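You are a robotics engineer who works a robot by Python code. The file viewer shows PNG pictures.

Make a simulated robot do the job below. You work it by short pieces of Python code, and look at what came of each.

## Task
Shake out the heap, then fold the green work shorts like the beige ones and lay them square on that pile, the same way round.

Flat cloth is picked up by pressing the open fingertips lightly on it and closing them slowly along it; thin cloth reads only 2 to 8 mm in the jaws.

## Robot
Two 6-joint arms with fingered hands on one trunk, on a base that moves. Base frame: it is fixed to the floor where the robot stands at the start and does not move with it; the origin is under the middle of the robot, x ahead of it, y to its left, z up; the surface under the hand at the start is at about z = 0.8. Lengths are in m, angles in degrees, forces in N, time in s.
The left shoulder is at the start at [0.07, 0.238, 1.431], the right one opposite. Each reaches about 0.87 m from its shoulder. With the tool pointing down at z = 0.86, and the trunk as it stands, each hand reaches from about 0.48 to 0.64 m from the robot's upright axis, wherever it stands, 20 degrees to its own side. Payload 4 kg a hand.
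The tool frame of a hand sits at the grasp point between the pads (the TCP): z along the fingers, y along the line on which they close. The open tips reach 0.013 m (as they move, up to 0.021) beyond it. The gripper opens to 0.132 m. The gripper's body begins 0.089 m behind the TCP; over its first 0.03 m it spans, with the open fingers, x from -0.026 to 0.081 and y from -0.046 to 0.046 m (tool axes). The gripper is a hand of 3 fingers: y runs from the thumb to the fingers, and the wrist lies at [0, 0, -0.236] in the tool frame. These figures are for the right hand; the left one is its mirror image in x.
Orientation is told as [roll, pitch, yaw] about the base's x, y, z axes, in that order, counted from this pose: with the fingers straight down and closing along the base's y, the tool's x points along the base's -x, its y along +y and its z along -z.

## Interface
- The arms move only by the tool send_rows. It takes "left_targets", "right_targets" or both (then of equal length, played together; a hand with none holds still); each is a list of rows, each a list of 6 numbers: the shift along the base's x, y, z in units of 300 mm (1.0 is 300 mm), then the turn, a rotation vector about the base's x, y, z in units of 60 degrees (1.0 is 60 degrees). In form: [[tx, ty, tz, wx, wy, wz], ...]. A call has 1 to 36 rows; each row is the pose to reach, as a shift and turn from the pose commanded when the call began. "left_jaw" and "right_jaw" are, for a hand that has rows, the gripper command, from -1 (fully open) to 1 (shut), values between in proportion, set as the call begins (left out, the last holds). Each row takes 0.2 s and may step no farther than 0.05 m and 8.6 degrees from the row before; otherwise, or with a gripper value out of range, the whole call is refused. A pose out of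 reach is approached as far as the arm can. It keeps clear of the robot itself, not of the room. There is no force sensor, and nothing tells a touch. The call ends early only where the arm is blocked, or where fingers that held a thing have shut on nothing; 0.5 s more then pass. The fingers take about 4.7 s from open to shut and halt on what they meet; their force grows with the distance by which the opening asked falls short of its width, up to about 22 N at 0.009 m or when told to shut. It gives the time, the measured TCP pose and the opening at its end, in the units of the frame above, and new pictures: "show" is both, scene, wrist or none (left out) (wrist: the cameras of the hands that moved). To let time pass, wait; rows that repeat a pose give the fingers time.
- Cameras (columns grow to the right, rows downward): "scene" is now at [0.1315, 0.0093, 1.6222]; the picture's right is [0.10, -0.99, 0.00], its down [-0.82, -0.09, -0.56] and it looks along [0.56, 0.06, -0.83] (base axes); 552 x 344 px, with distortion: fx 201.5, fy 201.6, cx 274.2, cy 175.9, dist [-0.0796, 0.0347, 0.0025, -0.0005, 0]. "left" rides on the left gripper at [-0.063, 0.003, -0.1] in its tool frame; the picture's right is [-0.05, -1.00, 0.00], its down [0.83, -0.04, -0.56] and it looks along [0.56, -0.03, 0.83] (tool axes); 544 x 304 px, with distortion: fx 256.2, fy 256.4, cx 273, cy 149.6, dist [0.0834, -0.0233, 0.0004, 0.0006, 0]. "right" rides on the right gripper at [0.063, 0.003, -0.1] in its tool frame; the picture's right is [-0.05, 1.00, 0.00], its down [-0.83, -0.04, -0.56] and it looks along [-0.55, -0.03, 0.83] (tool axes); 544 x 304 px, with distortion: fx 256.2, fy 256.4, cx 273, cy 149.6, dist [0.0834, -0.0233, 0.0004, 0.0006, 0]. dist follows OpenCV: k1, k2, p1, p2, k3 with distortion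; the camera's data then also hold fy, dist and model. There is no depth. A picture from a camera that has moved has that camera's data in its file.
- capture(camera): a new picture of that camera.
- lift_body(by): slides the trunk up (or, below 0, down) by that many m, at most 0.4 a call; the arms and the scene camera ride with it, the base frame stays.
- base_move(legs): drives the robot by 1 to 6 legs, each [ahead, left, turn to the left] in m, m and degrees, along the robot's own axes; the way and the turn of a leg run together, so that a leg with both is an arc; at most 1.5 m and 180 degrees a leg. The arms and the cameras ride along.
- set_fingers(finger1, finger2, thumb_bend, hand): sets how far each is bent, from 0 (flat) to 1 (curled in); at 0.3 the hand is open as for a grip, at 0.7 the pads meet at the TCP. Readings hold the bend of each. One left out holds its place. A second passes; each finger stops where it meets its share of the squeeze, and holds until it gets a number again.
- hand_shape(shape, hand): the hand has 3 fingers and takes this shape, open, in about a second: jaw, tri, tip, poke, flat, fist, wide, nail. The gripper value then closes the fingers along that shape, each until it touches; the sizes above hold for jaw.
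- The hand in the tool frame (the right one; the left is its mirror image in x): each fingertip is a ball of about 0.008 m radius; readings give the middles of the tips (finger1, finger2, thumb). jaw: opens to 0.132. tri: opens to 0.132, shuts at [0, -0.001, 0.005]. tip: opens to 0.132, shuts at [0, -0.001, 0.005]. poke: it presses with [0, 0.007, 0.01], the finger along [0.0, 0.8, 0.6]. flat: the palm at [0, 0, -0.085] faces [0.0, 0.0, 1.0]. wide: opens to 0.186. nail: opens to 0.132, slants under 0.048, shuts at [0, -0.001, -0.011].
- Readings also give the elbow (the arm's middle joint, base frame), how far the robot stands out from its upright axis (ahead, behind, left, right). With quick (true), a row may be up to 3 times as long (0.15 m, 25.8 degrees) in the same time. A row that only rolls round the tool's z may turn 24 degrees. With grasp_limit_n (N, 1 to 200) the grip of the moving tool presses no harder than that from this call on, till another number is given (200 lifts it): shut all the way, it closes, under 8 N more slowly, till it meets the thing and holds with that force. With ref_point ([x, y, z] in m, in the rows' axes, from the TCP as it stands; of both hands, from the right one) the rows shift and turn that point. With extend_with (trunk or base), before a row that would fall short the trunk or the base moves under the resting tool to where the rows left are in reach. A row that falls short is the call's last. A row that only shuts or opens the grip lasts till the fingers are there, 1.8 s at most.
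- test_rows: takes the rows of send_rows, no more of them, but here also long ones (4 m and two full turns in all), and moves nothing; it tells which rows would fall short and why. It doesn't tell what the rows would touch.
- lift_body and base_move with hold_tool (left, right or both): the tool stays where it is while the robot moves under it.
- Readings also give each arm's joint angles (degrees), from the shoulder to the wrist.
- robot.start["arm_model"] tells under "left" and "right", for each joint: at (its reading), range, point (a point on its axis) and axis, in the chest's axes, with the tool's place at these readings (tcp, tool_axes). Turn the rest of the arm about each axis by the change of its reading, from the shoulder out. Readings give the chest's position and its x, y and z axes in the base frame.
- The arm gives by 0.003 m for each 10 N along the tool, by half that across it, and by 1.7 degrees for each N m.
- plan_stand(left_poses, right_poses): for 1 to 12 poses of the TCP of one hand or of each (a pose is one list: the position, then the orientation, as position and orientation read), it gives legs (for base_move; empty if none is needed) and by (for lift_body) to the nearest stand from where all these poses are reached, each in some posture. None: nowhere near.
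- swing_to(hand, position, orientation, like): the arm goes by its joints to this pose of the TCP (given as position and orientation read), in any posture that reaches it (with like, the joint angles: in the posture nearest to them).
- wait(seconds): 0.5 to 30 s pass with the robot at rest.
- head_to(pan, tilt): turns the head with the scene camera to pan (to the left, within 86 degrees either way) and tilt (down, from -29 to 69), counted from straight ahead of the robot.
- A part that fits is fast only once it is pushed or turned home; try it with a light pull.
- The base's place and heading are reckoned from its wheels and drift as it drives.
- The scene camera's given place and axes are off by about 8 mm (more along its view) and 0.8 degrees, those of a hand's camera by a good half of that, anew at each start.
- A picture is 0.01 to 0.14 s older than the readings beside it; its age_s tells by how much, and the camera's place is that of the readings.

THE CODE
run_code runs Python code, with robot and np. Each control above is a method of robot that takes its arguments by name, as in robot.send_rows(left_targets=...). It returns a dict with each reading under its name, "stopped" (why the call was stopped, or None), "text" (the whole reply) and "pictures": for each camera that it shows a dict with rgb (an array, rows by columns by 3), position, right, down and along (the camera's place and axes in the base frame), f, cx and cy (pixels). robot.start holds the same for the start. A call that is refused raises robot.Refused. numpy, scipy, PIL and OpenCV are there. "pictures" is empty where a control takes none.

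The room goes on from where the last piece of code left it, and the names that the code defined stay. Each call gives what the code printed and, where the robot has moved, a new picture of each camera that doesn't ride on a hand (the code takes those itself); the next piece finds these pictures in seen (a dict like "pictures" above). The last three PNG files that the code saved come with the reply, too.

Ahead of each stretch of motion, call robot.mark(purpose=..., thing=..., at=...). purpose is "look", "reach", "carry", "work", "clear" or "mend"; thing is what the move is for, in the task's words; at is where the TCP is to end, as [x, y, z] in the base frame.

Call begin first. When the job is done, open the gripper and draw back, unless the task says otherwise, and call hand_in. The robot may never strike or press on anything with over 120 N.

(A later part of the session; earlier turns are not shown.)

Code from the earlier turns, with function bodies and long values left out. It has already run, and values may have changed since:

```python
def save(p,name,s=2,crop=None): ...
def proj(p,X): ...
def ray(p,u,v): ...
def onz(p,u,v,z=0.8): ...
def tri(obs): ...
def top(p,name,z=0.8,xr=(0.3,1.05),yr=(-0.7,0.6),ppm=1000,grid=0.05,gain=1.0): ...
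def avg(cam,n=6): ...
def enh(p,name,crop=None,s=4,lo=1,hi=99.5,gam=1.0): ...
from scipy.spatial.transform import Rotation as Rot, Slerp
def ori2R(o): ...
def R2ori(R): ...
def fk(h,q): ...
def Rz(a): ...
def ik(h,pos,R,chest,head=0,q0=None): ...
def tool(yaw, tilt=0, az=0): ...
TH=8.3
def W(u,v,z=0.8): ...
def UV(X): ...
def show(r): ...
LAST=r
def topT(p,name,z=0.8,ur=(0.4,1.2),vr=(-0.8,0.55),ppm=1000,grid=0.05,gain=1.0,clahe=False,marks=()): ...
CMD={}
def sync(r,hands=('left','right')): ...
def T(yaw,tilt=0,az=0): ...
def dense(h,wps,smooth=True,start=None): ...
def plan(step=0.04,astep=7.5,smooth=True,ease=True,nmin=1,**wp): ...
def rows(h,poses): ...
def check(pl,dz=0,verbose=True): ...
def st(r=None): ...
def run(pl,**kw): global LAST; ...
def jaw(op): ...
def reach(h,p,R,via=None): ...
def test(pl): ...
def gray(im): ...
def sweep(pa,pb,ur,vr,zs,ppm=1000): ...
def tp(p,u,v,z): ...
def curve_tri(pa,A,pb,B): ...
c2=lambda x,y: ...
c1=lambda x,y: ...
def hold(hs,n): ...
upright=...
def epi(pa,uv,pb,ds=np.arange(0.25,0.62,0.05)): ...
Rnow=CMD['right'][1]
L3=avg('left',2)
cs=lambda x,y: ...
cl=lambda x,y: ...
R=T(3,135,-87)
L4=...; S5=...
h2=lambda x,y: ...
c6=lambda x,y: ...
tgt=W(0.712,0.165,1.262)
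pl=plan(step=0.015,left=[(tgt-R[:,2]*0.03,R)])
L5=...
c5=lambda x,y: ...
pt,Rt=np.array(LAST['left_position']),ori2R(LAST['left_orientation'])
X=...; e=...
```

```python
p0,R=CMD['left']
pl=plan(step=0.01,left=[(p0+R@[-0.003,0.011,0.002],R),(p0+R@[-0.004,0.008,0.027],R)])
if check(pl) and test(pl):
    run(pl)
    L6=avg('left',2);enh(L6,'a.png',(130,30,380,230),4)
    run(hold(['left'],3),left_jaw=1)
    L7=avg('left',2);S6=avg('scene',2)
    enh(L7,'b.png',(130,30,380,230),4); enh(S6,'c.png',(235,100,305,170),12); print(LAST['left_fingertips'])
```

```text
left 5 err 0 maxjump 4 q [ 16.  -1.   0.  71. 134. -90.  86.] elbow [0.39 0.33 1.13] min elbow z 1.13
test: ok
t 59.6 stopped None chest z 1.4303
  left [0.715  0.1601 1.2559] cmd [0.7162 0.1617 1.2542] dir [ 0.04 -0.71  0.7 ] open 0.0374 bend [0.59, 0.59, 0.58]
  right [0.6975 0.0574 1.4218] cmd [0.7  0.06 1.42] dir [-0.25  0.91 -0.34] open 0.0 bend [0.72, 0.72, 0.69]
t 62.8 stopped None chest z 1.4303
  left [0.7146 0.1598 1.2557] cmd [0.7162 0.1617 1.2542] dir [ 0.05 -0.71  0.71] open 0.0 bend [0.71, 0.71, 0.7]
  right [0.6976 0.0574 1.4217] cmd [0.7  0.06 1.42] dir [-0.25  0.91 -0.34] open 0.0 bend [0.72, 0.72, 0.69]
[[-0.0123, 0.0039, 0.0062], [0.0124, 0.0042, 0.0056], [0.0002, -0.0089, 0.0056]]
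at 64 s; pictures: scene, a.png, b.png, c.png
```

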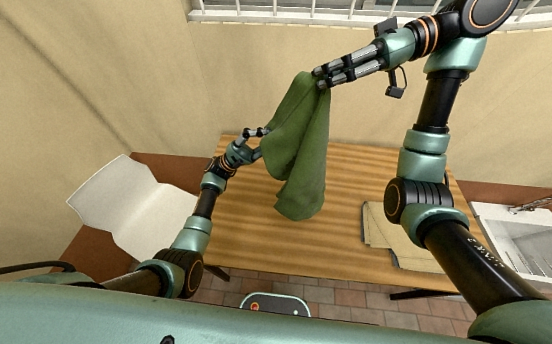

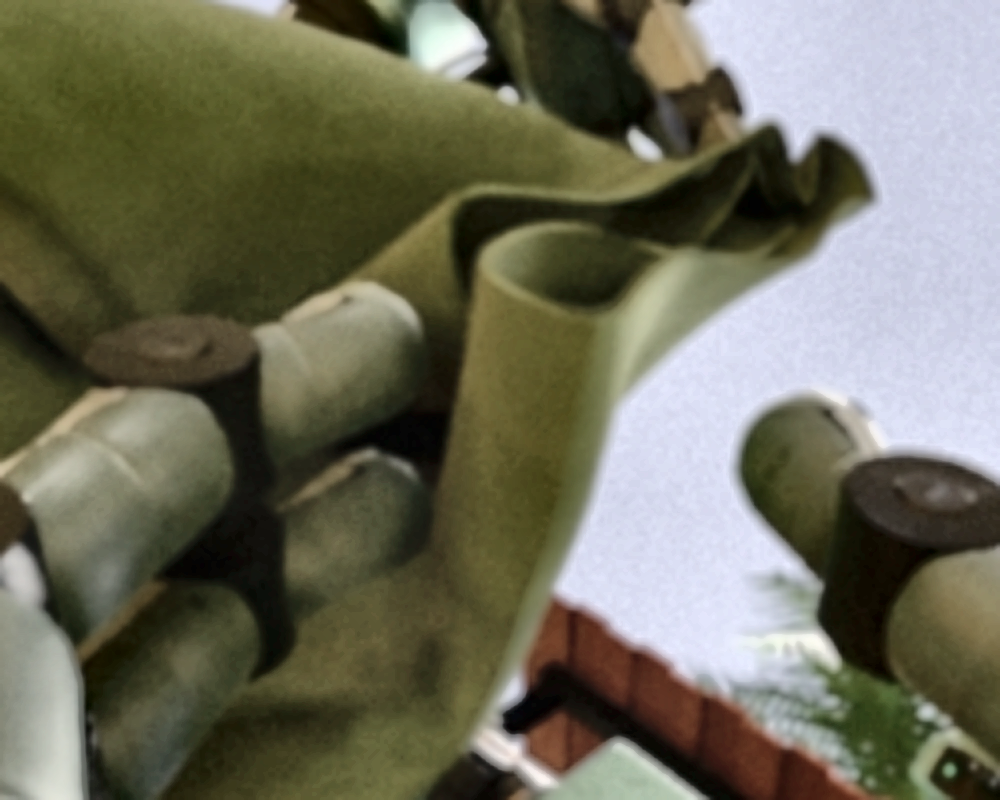

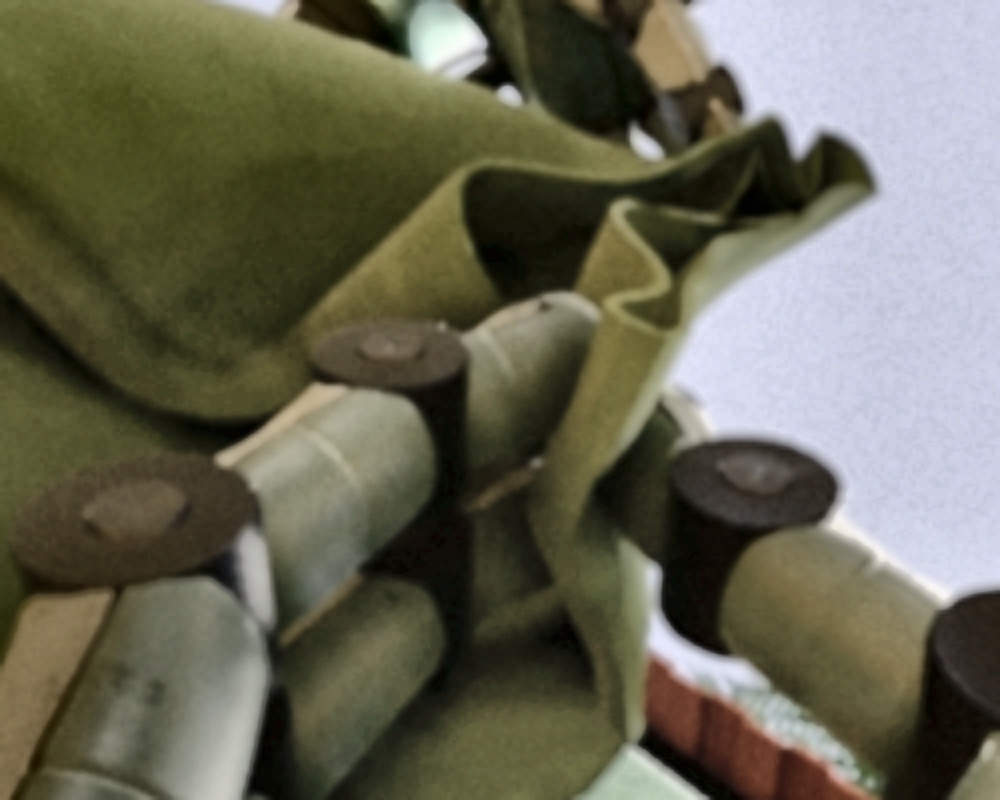

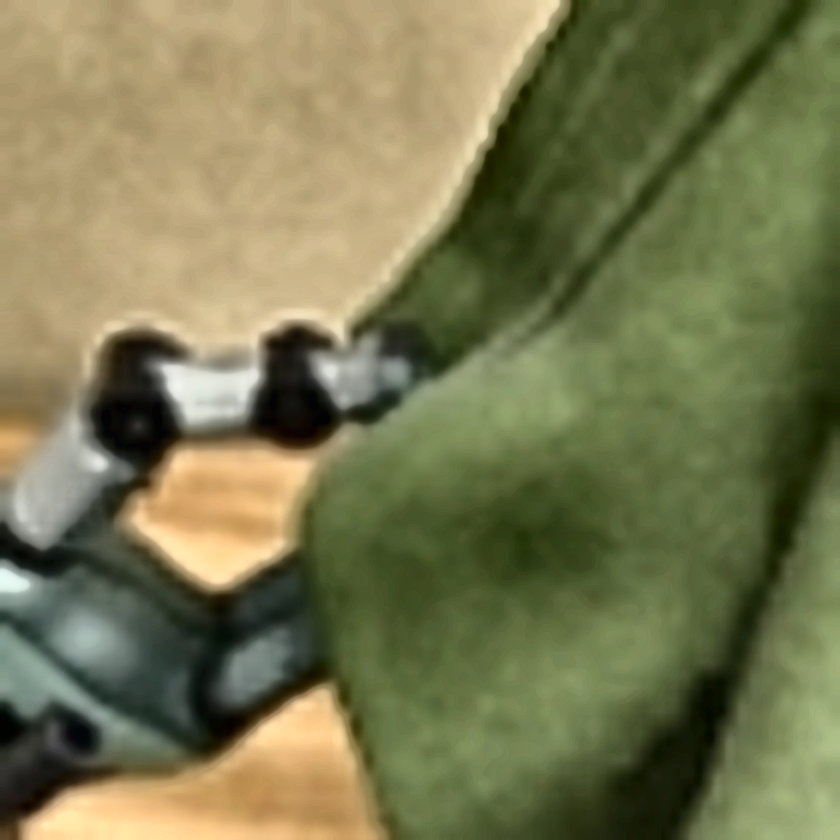

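```python
pl=plan(step=0.03,astep=6.5,
  left=[(W(0.735,0.20,1.37),T(-42,112,-80)),(W(0.77,0.15,1.49),T(-80,88,-80))],
  right=[(W(0.735,0.035,1.39),Rz(35)@Rnow),(W(0.77,0.03,1.36),Rz(10)@Rnow)])
print([round(np.linalg.norm(a[0]-b[0]),3) for a,b in zip(pl['left'],pl['right'])])
if check(pl) and test(pl):
    robot.mark(purpose='work',thing='hang the green work shorts from one waist corner',at=list(W(0.77,0.15,1.49)))
    run(pl)
    S=avg('scene',2);enh(S,'a.png',(200,0,400,240),4)
```

```text
[np.float64(0.192), np.float64(0.187), np.float64(0.182), np.float64(0.179), np.float64(0.176), np.float64(0.174), np.float64(0.172), np.float64(0.17), np.float64(0.168), np.float64(0.167), np.float64(0.165), np.float64(0.163), np.float64(0.163), np.float64(0.163), np.float64(0.165), np.float64(0.169), np.float64(0.174), np.float64(0.177)]
left 18 err 0 maxjump 5 q [ 49.   8.   0.  99.  89. -85.  58.] elbow [0.54 0.38 1.25] min elbow z 1.13
right 18 err 0 maxjump 5 q [ 31.   5.   0. 121.  54. -91. -80.] elbow [ 0.47 -0.16  1.17] min elbow z 1.17
test: ok
t 68.2 stopped None chest z 1.4303
  left [0.7681 0.1479 1.4914] cmd [0.77 0.15 1.49] dir [ 0.18 -0.98 -0.03] open 0.0 bend [0.71, 0.71, 0.7]
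  right [0.7666 0.0275 1.3622] cmd [0.77 0.03 1.36] dir [ 0.53  0.77 -0.34] open 0.0 bend [0.72, 0.72, 0.69]
at 69 s; pictures: scene, a.png
```

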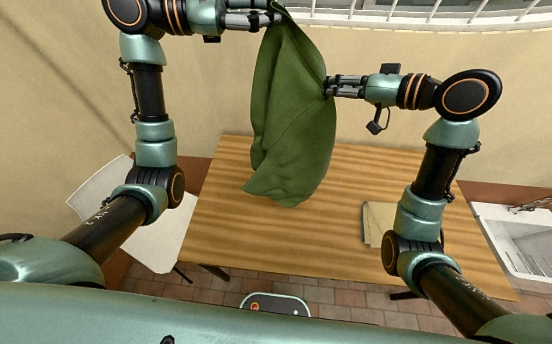

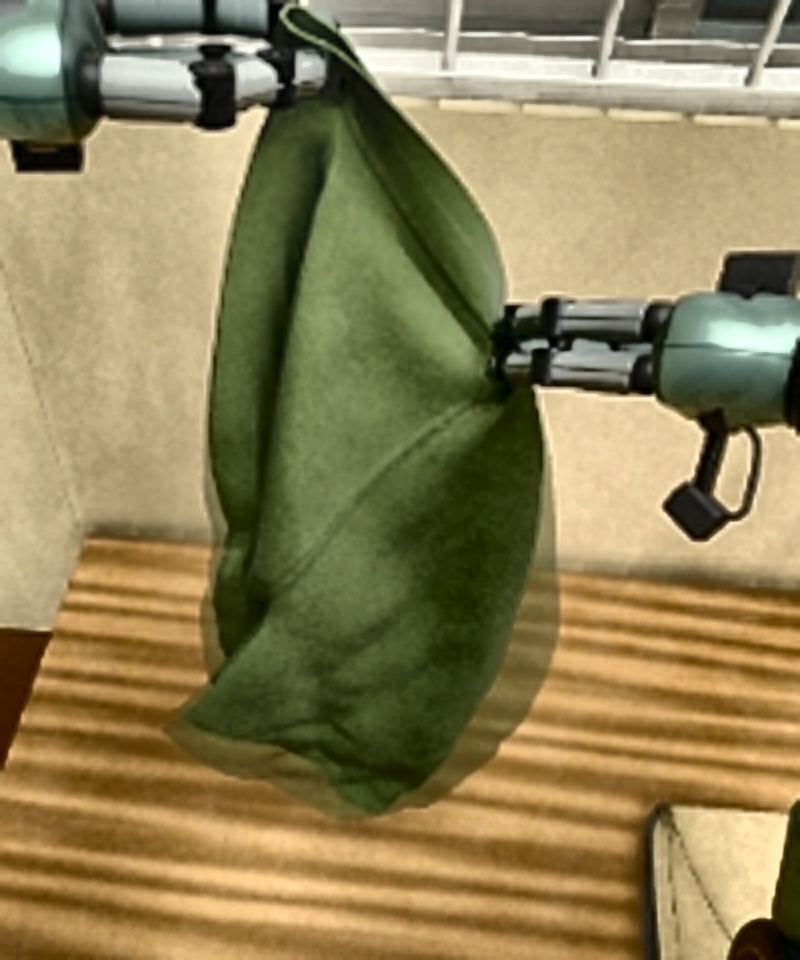

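```python
p0,R=CMD['right']
pl=plan(step=0.03,astep=8,right=[(p0-R[:,2]*0.07+[0,0,-0.005],R),(W(0.76,-0.12,1.32),T(-20,75,62)),(W(0.78,-0.17,1.24),T(-85,78,70))])
if check(pl) and test(pl):
    robot.mark(purpose='reach',thing='other waist corner of the green work shorts',at=list(W(0.78,-0.17,1.24)))
    run(hold(['right'],1),right_jaw=jaw(0.055))
    run(pl)
    S=avg('scene',1);enh(S,'a.png',(200,0,400,240),4)
```

```text
right 19 err 0 maxjump 12 q [ 21.  42.   0.  85. 114. -78.  -4.] elbow [ 0.39 -0.35  1.22] min elbow z 1.18
test: ok
t 74.9 stopped None chest z 1.4303
  left [0.7685 0.1485 1.4913] cmd [0.77 0.15 1.49] dir [ 0.18 -0.98 -0.03] open 0.0 bend [0.71, 0.71, 0.7]
  right [0.7671 0.0284 1.3619] cmd [0.77 0.03 1.36] dir [ 0.53  0.77 -0.34] open 0.0554 bend [0.53, 0.53, 0.53]
t 79.9 stopped None chest z 1.4303
  left [0.7686 0.1474 1.4912] cmd [0.77 0.15 1.49] dir [ 0.18 -0.98 -0.03] open 0.0 bend [0.71, 0.71, 0.7]
  right [ 0.778  -0.1718  1.2414] cmd [ 0.78 -0.17  1.24] dir [ 0.34  0.92 -0.21] open 0.0554 bend [0.53, 0.53, 0.53]
at 80 s; pictures: scene, a.png
```

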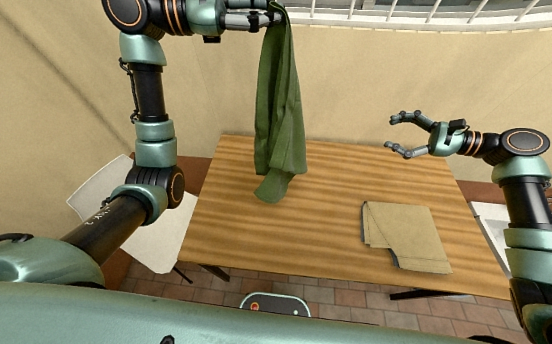

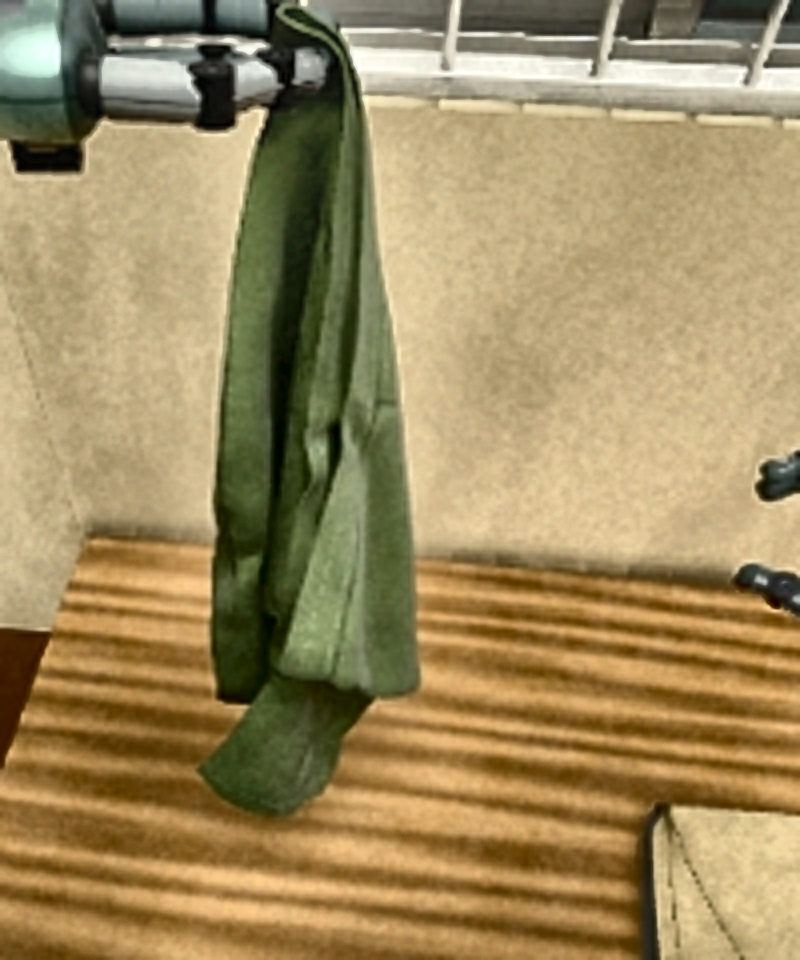

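```python
R6=avg('right',2);S7=avg('scene',2)
upright(R6,'a.png',2);enh(S7,'b.png',(235,80,325,210),9)
Spile=avg('scene',6)
topT(Spile,'c.png',z=0.82,ur=(0.4,0.9),vr=(-0.7,-0.15),ppm=2000,clahe=True)
```

```text
rot k 0
at 88 s; pictures: a.png, b.png, c.png
```

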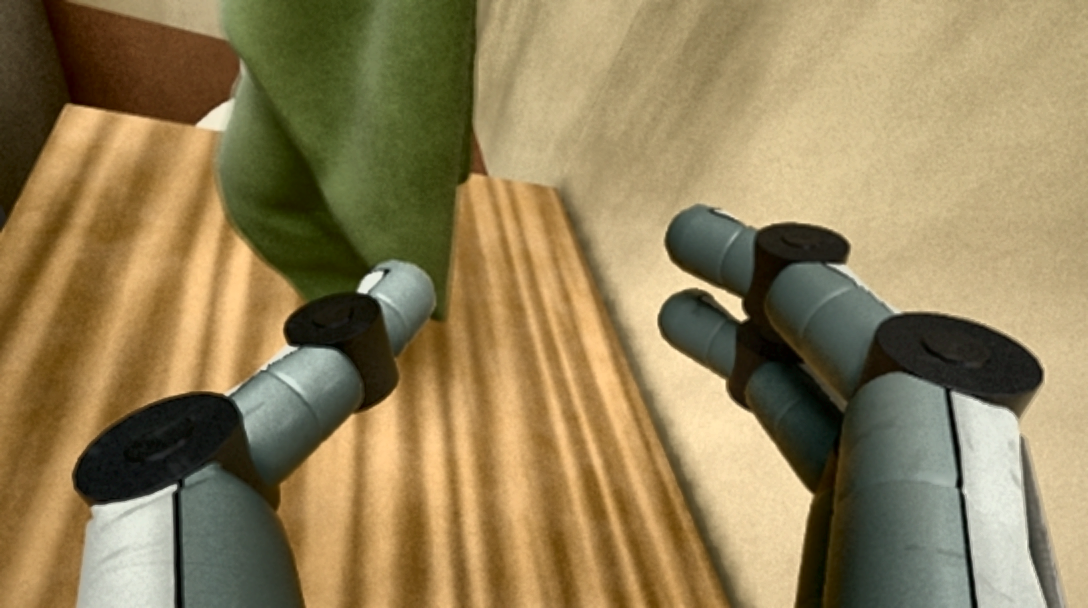

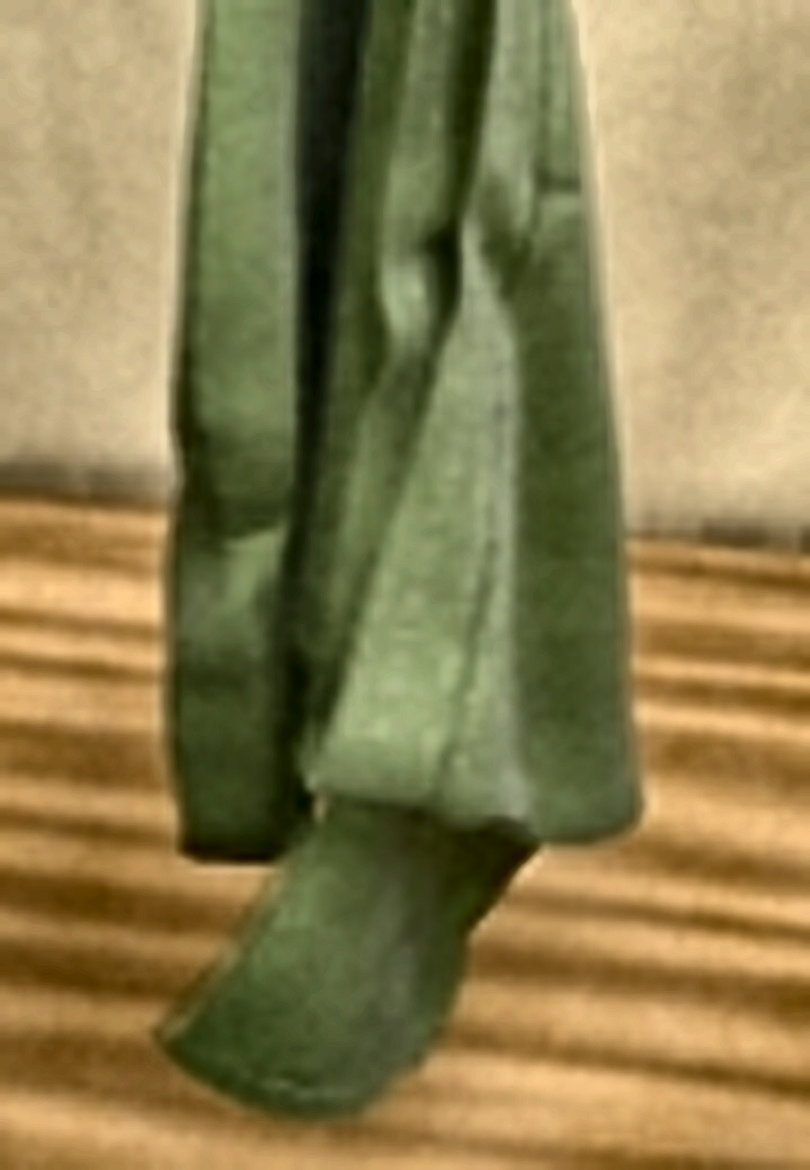

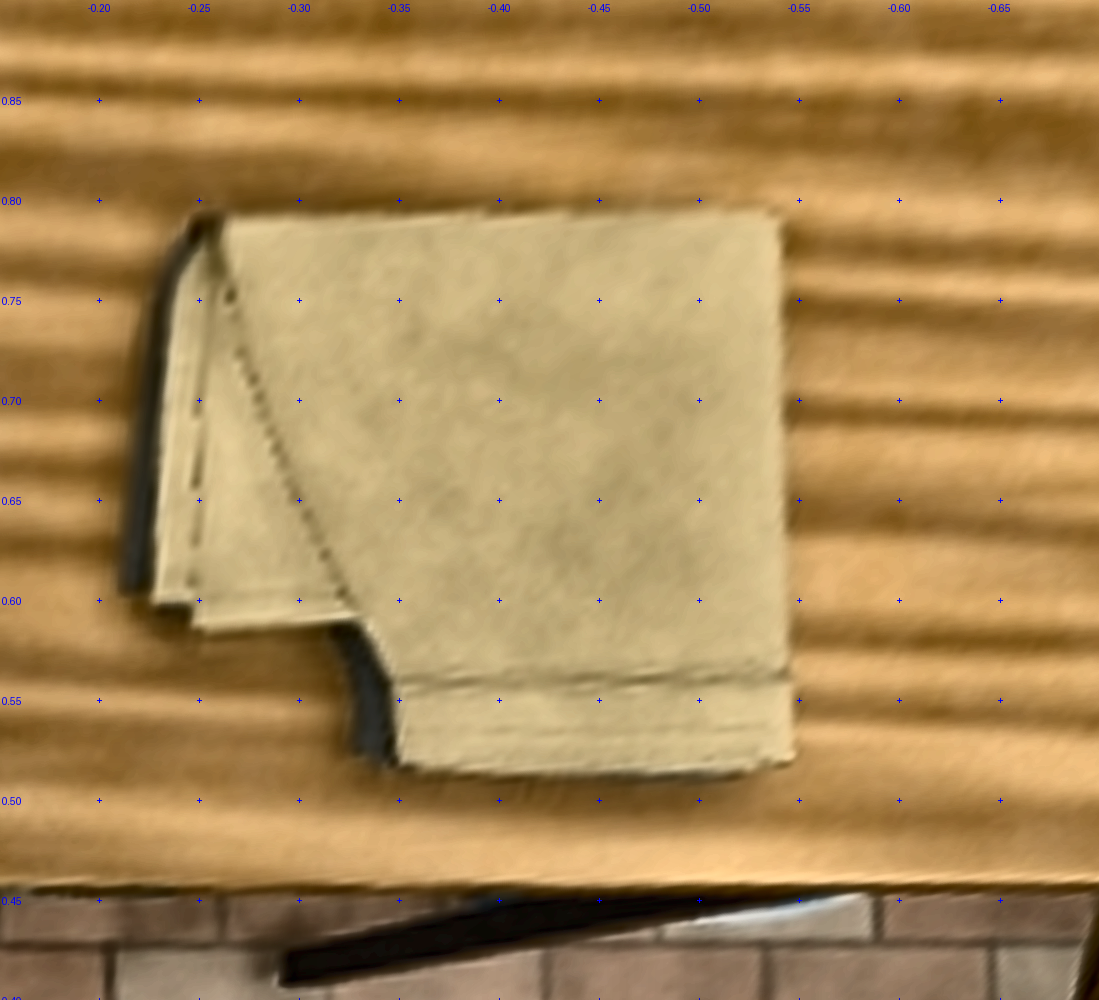

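```python
print(UV(R6['position']),UV(R6['along']))
cs=lambda x,y:(235+x/9-.5,80+y/9-.5)
for q in [(530,835),(638,820),(445,795),(312,780)]:
    print(q);epi(S7,cs(*q),R6,np.arange(0.56,0.70,0.03))
L8=avg('left',2);upright(L8,'a.png',2)
```

```text
[ 0.72660597 -0.24525897  1.319     ] [ 0.43757416  0.59152926 -0.6772    ]
(530, 835)
0.56 [0.664 0.091 1.166] [ 81.4 -10.2]
0.59 [0.681 0.09  1.142] [104.5  19.2]
0.62 [0.699 0.089 1.117] [123.9  43.9]
0.65 [0.716 0.088 1.093] [140.4  64.8]
0.68 [0.733 0.087 1.068] [154.5  82.8]
(638, 820)
0.56 [0.669 0.059 1.172] [81.5 -0.7]
0.59 [0.687 0.056 1.148] [106.4  30.6]
0.62 [0.704 0.053 1.124] [127.2  56.7]
0.65 [0.722 0.051 1.1  ] [144.7  78.7]
0.68 [0.74  0.048 1.076] [159.7  97.6]
(445, 795)
0.56 [0.672 0.118 1.172] [ 94.2 -24. ]
0.59 [0.69  0.119 1.148] [115.7   4.5]
0.62 [0.708 0.119 1.124] [133.8  28.4]
0.65 [0.725 0.12  1.1  ] [149.2  48.8]
0.68 [0.743 0.12  1.075] [162.4  66.3]
(312, 780)
0.56 [0.671 0.159 1.174] [ 98.1 -40.5]
0.59 [0.689 0.162 1.15 ] [117.9 -13.5]
0.62 [0.707 0.165 1.126] [134.8   9.5]
0.65 [0.725 0.168 1.102] [149.2  29.1]
0.68 [0.743 0.17  1.078] [161.7  46.1]
rot k 0
at 90 s; pictures: a.png
```

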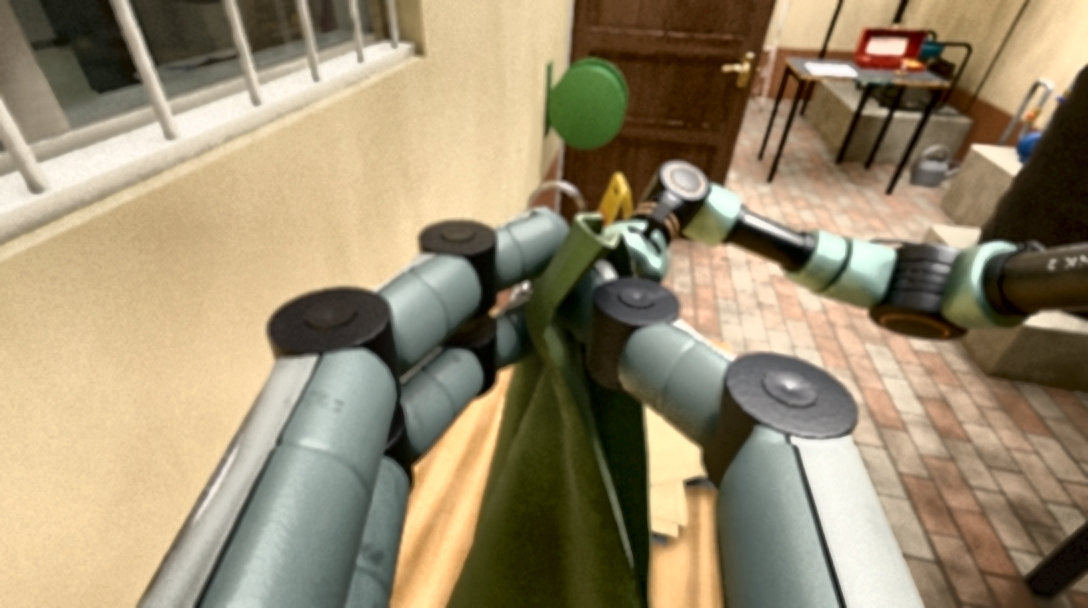

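```python
pl=plan(step=0.03,right=[(W(0.665,-0.07,1.115),T(-102,102,78))])
if check(pl) and test(pl):
    run(pl)
    R7=avg('right',2);S8=avg('scene',2)
    upright(R7,'a.png',2);enh(S8,'b.png',(235,80,345,210),8)
```

```text
right 8 err 0 maxjump 4 q [ -0.  24.   0.  81. 127. -83. -10.] elbow [ 0.31 -0.27  1.14] min elbow z 1.14
test: ok
t 92.1 stopped None chest z 1.4303
  left [0.7684 0.148  1.4914] cmd [0.77 0.15 1.49] dir [ 0.18 -0.98 -0.03] open 0.0 bend [0.71, 0.71, 0.7]
  right [ 0.6626 -0.0707  1.117 ] cmd [ 0.665 -0.07   1.115] dir [0.21 0.96 0.21] open 0.0554 bend [0.53, 0.53, 0.53]
rot k 0
at 94 s; pictures: scene, a.png, b.png
```

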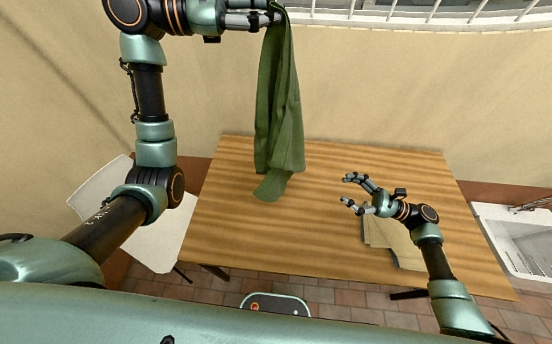

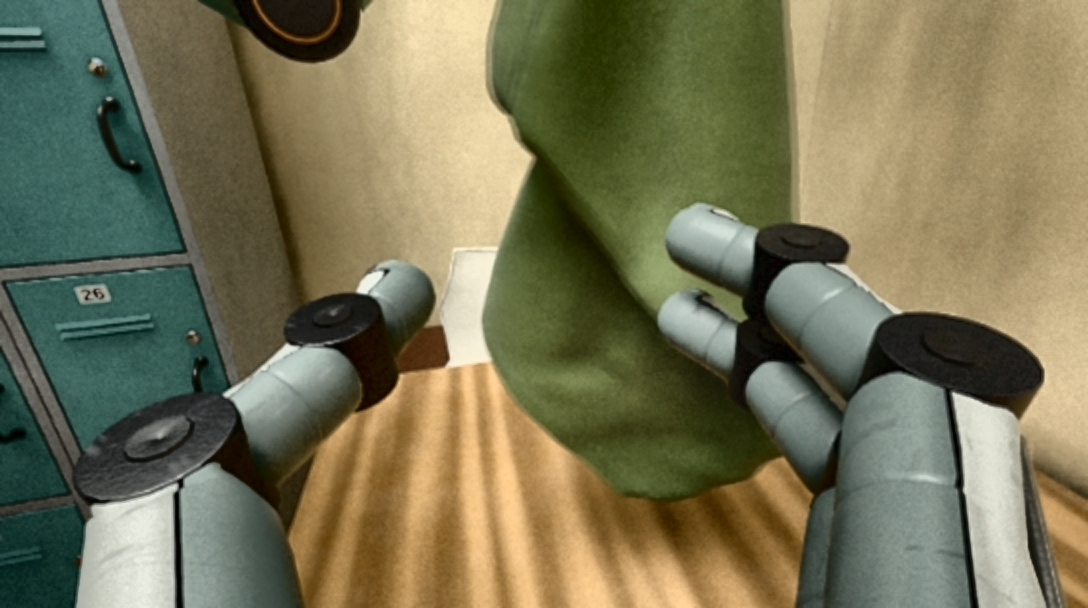

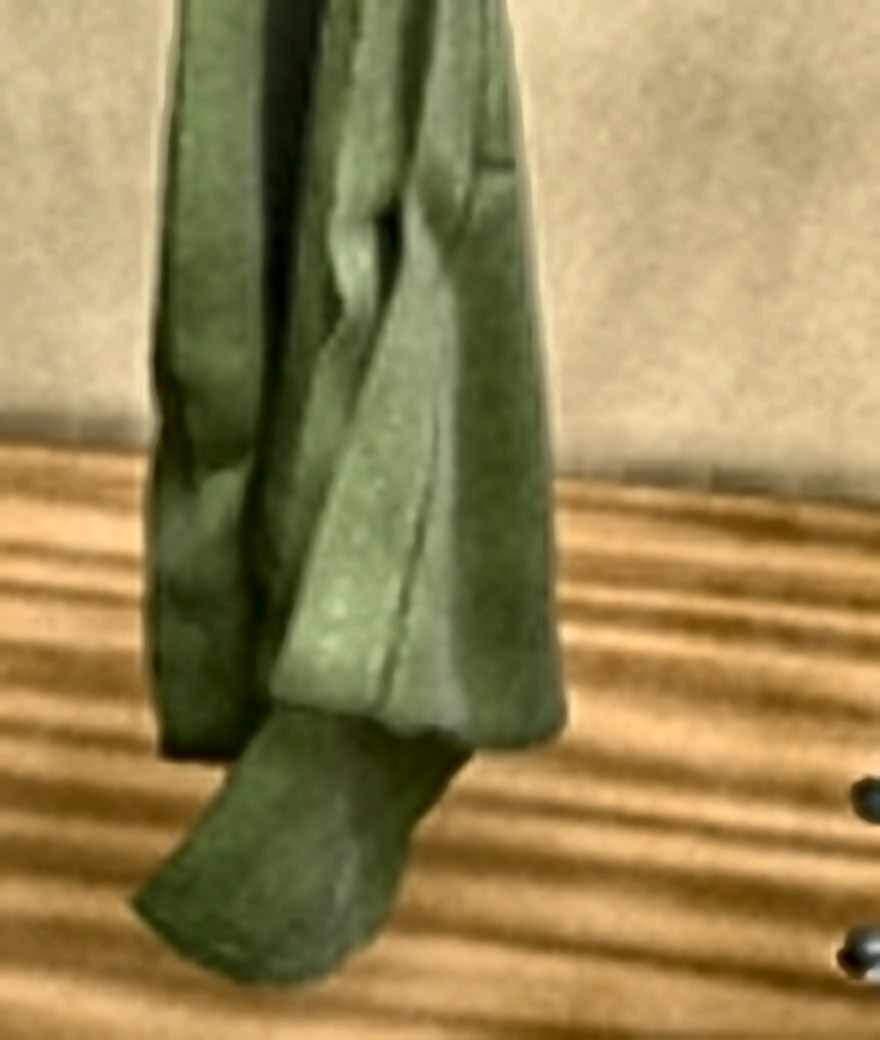

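```python
cs=lambda x,y:(235+x/8-.5,80+y/8-.5)
R7=avg('right',1);S8=avg('scene',1)
enh(R7,'a.png',(220,0,330,110),8);enh(S8,'b.png',(235,80,345,210),8)
for q in [(275,695),(380,708),(465,740),(560,735)]:
    print(q);epi(S8,cs(*q),R7,np.arange(0.55,0.65,0.02))
Rl=Rz(20)@CMD['left'][1]
tg=W(0.694,0.035,1.175);Rr=T(-1,135,50)
print('axes',(Rz(-TH)@Rr).T.round(2),'cam',UV(tg+Rr@[0.063,0,-0.1]))
pl=plan(step=0.03,left=[(W(0.77,0.075,1.49),Rl)],right=[(tg-Rr[:,2]*0.1,Rr)]);check(pl);test(pl)
pl=plan(step=0.03,left=[(W(0.77,0.075,1.49),Rl)]*2,right=[(tg-Rr[:,2]*0.1,Rr),(tg,Rr)]);check(pl);test(pl)
```

```text
(275, 695)
0.55 [0.664 0.159 1.182] [232.3  24.3]
0.57 [0.676 0.161 1.166] [243.6  39.2]
0.59 [0.688 0.163 1.15 ] [254.2  53. ]
0.61 [0.7   0.165 1.134] [264.1  65.9]
0.63 [0.712 0.167 1.118] [273.4  78. ]
(380, 708)
0.55 [0.665 0.123 1.18 ] [234.8  24.1]
0.57 [0.677 0.124 1.164] [247.5  40.7]
0.59 [0.688 0.125 1.147] [259.3  56.1]
0.61 [0.7   0.125 1.131] [270.3  70.5]
0.63 [0.712 0.126 1.115] [280.7  83.9]
(465, 740)
0.55 [0.658 0.094 1.175] [230.4  27.5]
0.57 [0.67  0.093 1.159] [244.4  45.8]
0.59 [0.681 0.093 1.142] [257.5  62.9]
0.61 [0.693 0.092 1.126] [269.7  78.8]
0.63 [0.705 0.092 1.11 ] [281.2  93.7]
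(560, 735)
0.55 [0.661 0.062 1.179] [235.   18.9]
0.57 [0.673 0.06  1.163] [251.   39.8]
0.59 [0.684 0.059 1.147] [265.9  59.2]
0.61 [0.696 0.057 1.131] [279.9  77.4]
0.63 [0.708 0.055 1.114] [293.   94.4]
axes [[-0.31  0.84 -0.44]
 [-0.84 -0.02  0.55]
 [ 0.45  0.54  0.71]] cam [0.62906278 0.03377938 1.07625453]
left 21 err 0 maxjump 3 q [ 41. -17.   0. 116.  47. -87.  66.] elbow [0.5  0.25 1.22] min elbow z 1.22
right 21 err [0, 0, 0, 0, 0, 0, 0, 0, 0, 0, 0, 0, 0, 0, 0, 0, 0, 0, 0, 0, 12] maxjump 9 q [  -7.    2.    0.   71.  148.  -84. -172.] elbow [ 0.27 -0.15  1.11] min elbow z 1.11
test: ok
left 24 err 0 maxjump 2 q [ 41. -17.   0. 116.  47. -87.  66.] elbow [0.5  0.25 1.22] min elbow z 1.22
right 24 err [0, 0, 0, 0, 0, 0, 0, 0, 0, 0, 0, 0, 0, 0, 0, 0, 0, 0, 0, 10, 9, 3, 0, 0] maxjump 9 q [  -4.   -6.    0.   80.  140.  -73. -169.] elbow [ 0.29 -0.1   1.11] min elbow z 1.11
test: [('right hand would fall short', 'row 21 (row 21: joint 6 at its end (1 is at the shoulder); short by 0.018 m and 2.0 degrees; another posture of the arm reaches the last pose; with extend_with the robot looks for a place from which the rows are in reach)')]
at 99 s; pictures: scene, a.png, b.png
```

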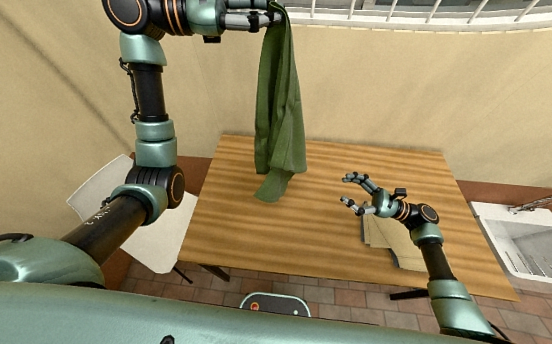

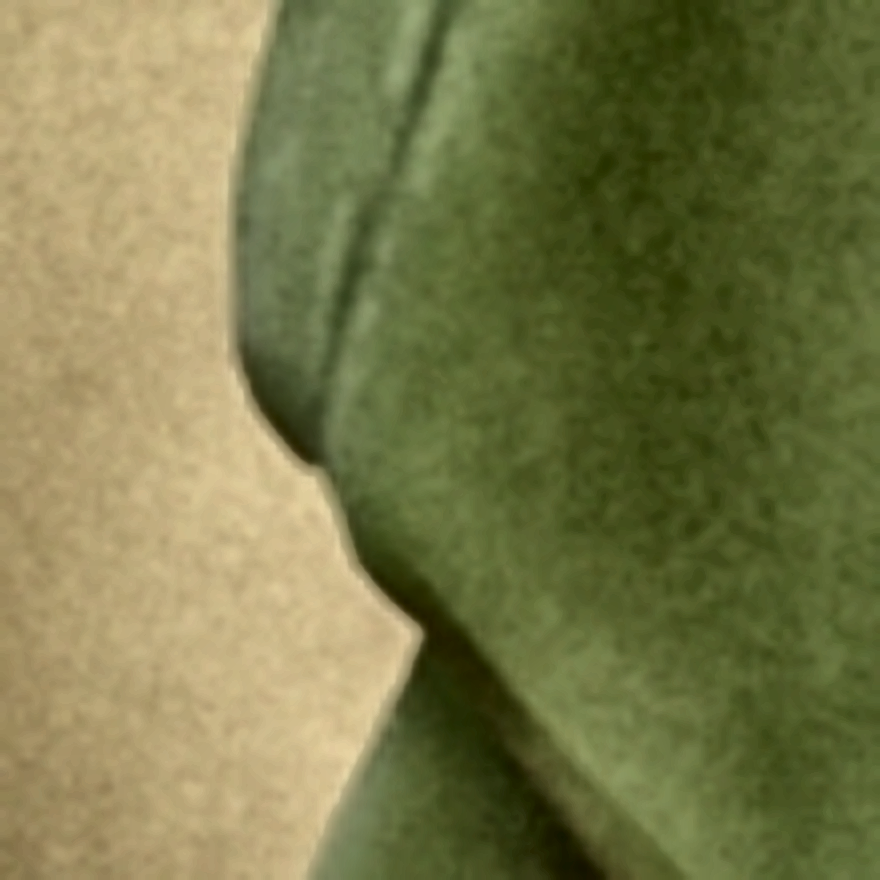

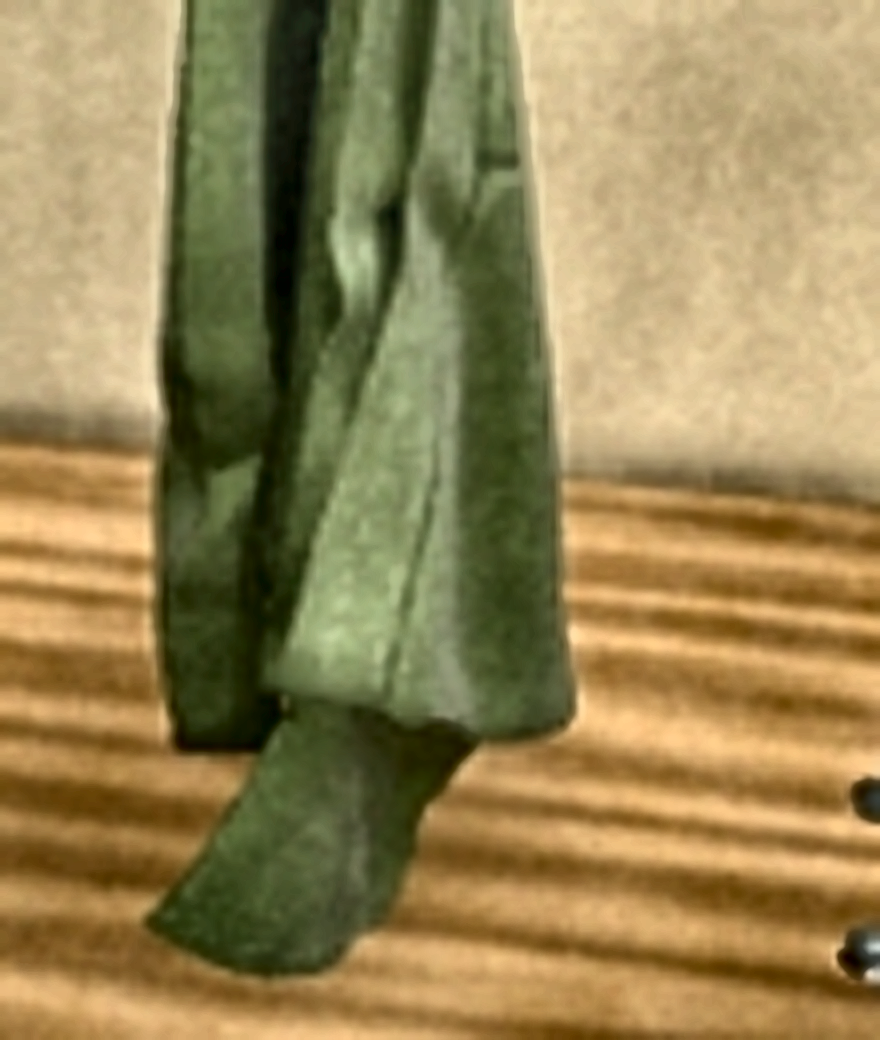

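```python
def minjerk(h,p1,R1,n):
    p0,Q=CMD[h]; s=np.arange(1,n+1)/n; s=s-np.sin(2*np.pi*s)/(2*np.pi)*0.9
    sl=Slerp([0,1],Rot.from_matrix([Q,R1]))(np.clip(s,0,1)).as_matrix()
    return [(p0+(p1-p0)*a,sl[i]) for i,a in enumerate(s)]
Rl=Rz(18)@CMD['left'][1]
off=Rz(18)@(W(0.69,0.138,1.172)-CMD['left'][0]); pL=W(0.78,0.075,1.50); tg=pL+off; print(UV(tg))
Rr=T(-16,132,50)
pl=plan(step=0.03,right=[(tg-Rr[:,2]*0.085,Rr)]); n=len(pl['right'])
pl['left']=minjerk('left',pL,Rl,n)
pl2={'left':pl['left']+[pl['left'][-1]]*2,'right':pl['right']+[(tg-Rr[:,2]*0.04,Rr),(tg,Rr)]}
if check(pl2) and test(pl2):
    robot.mark(purpose='reach',thing='other waist corner of the green work shorts',at=list(tg))
    run(pl,right_jaw=jaw(0.05))
```

```text
[0.70762368 0.03886596 1.182     ]
left 21 err 0 maxjump 4 q [ 45. -14.   0. 112.  51. -86.  67.] elbow [0.52 0.26 1.23] min elbow z 1.23
right 21 err 0 maxjump 9 q [  -3.   -6.    0.   83.  137.  -69. -152.] elbow [ 0.29 -0.11  1.11] min elbow z 1.11
test: ok
t 103.4 stopped None chest z 1.4303
  left [0.7781 0.073  1.5017] cmd [0.78  0.075 1.5  ] dir [ 0.47 -0.88 -0.03] open 0.0 bend [0.71, 0.71, 0.7]
  right [ 0.6649 -0.0118  1.1268] cmd [ 0.667  -0.0095  1.1251] dir [0.48 0.57 0.67] open 0.05 bend [0.55, 0.55, 0.55]
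at 104 s; pictures: scene
```

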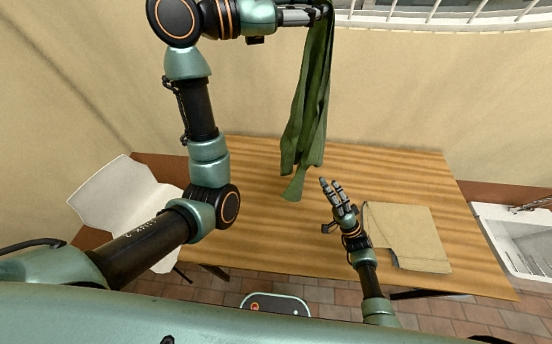

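```python
R8=avg('right',1);S9=avg('scene',1)
enh(R8,'a.png',None,2);enh(S9,'b.png',(255,90,365,220),8)
```

```text
at 104 s; pictures: a.png, b.png
```

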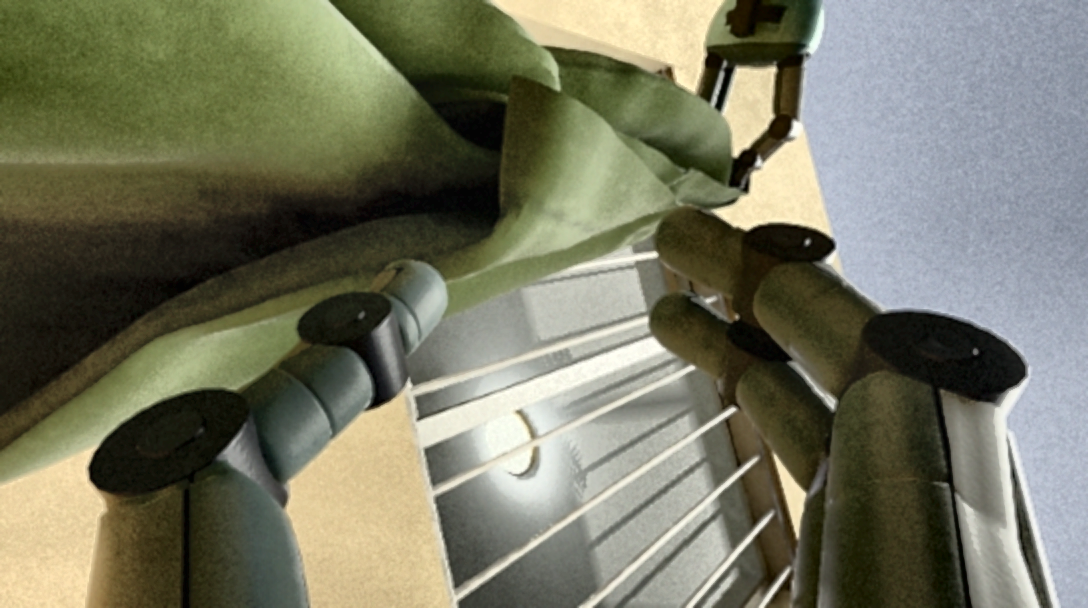

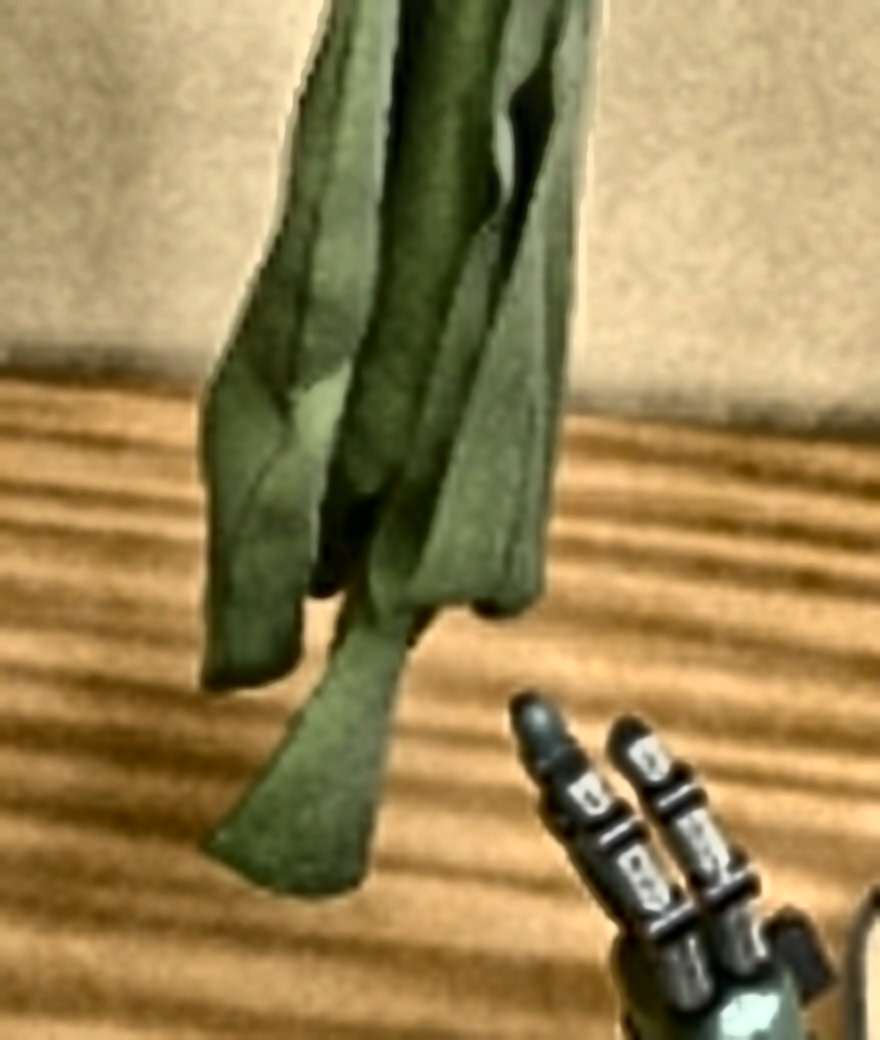

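```python
cs=lambda x,y:(255+x/8-.5,90+y/8-.5)
pt,Rt=np.array(LAST['right_position']),ori2R(LAST['right_orientation'])
for n,a,b in [('corner',h2(512,77),cs(408,600)),('seam end',h2(505,212),cs(497,600))]:
    X,e=tri([(R8,*a),(S9,*b)]);print(n,UV(X).round(3),'tool',(Rt.T@(X-pt)).round(3),e)
ims=[]
for i in range(8):
    p=robot.capture(camera='right'); ims.append(p['pictures']['right']['rgb'][10:140,210:320]); print(p['taken'],end=' ')
a=np.vstack([np.hstack(ims[:4]),np.hstack(ims[4:])]); enh({'rgb':a},'a.png',None,3)
```

```text
corner [0.695 0.059 1.164] tool [ 0.029 -0.01   0.08 ] [array([0.2, 0.8]), array([-0.2,  0.1])]
seam end [0.707 0.021 1.156] tool [-0.004 -0.016  0.059] [array([-2. , -5.1]), array([ 1.2, -0.1])]
at 104 s; pictures: a.png
```

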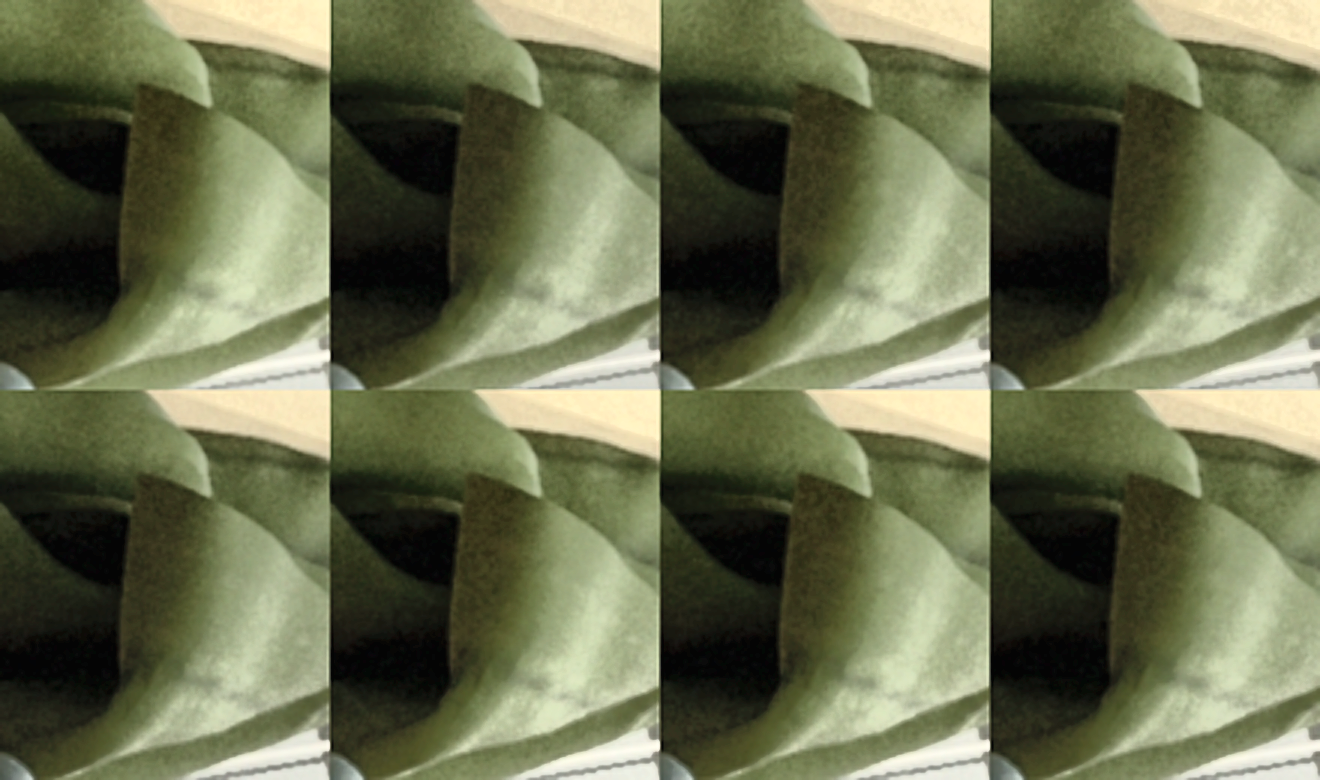

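```python
p0,R=CMD['right']
tg=p0+R@[0.009,-0.006,0.090]
pl=plan(step=0.02,right=[(p0+R@[0.008,-0.006,0.04],R),(tg,R)])
if check(pl) and test(pl):
    run(pl)
    R9=avg('right',1);S9=avg('scene',1)
    enh(R9,'a.png',None,2);enh(S9,'b.png',(275,130,345,200),12)
```

```text
right 6 err 0 maxjump 2 q [  -3.   -8.    0.   81.  136.  -69. -152.] elbow [ 0.29 -0.1   1.11] min elbow z 1.11
test: ok
t 105.4 stopped None chest z 1.4303
  left [0.7787 0.0736 1.5012] cmd [0.78  0.075 1.5  ] dir [ 0.47 -0.88 -0.03] open 0.0 bend [0.71, 0.71, 0.7]
  right [0.7076 0.0486 1.1804] cmd [0.7095 0.0501 1.1786] dir [0.48 0.57 0.67] open 0.05 bend [0.55, 0.55, 0.55]
at 106 s; pictures: scene, a.png, b.png
```

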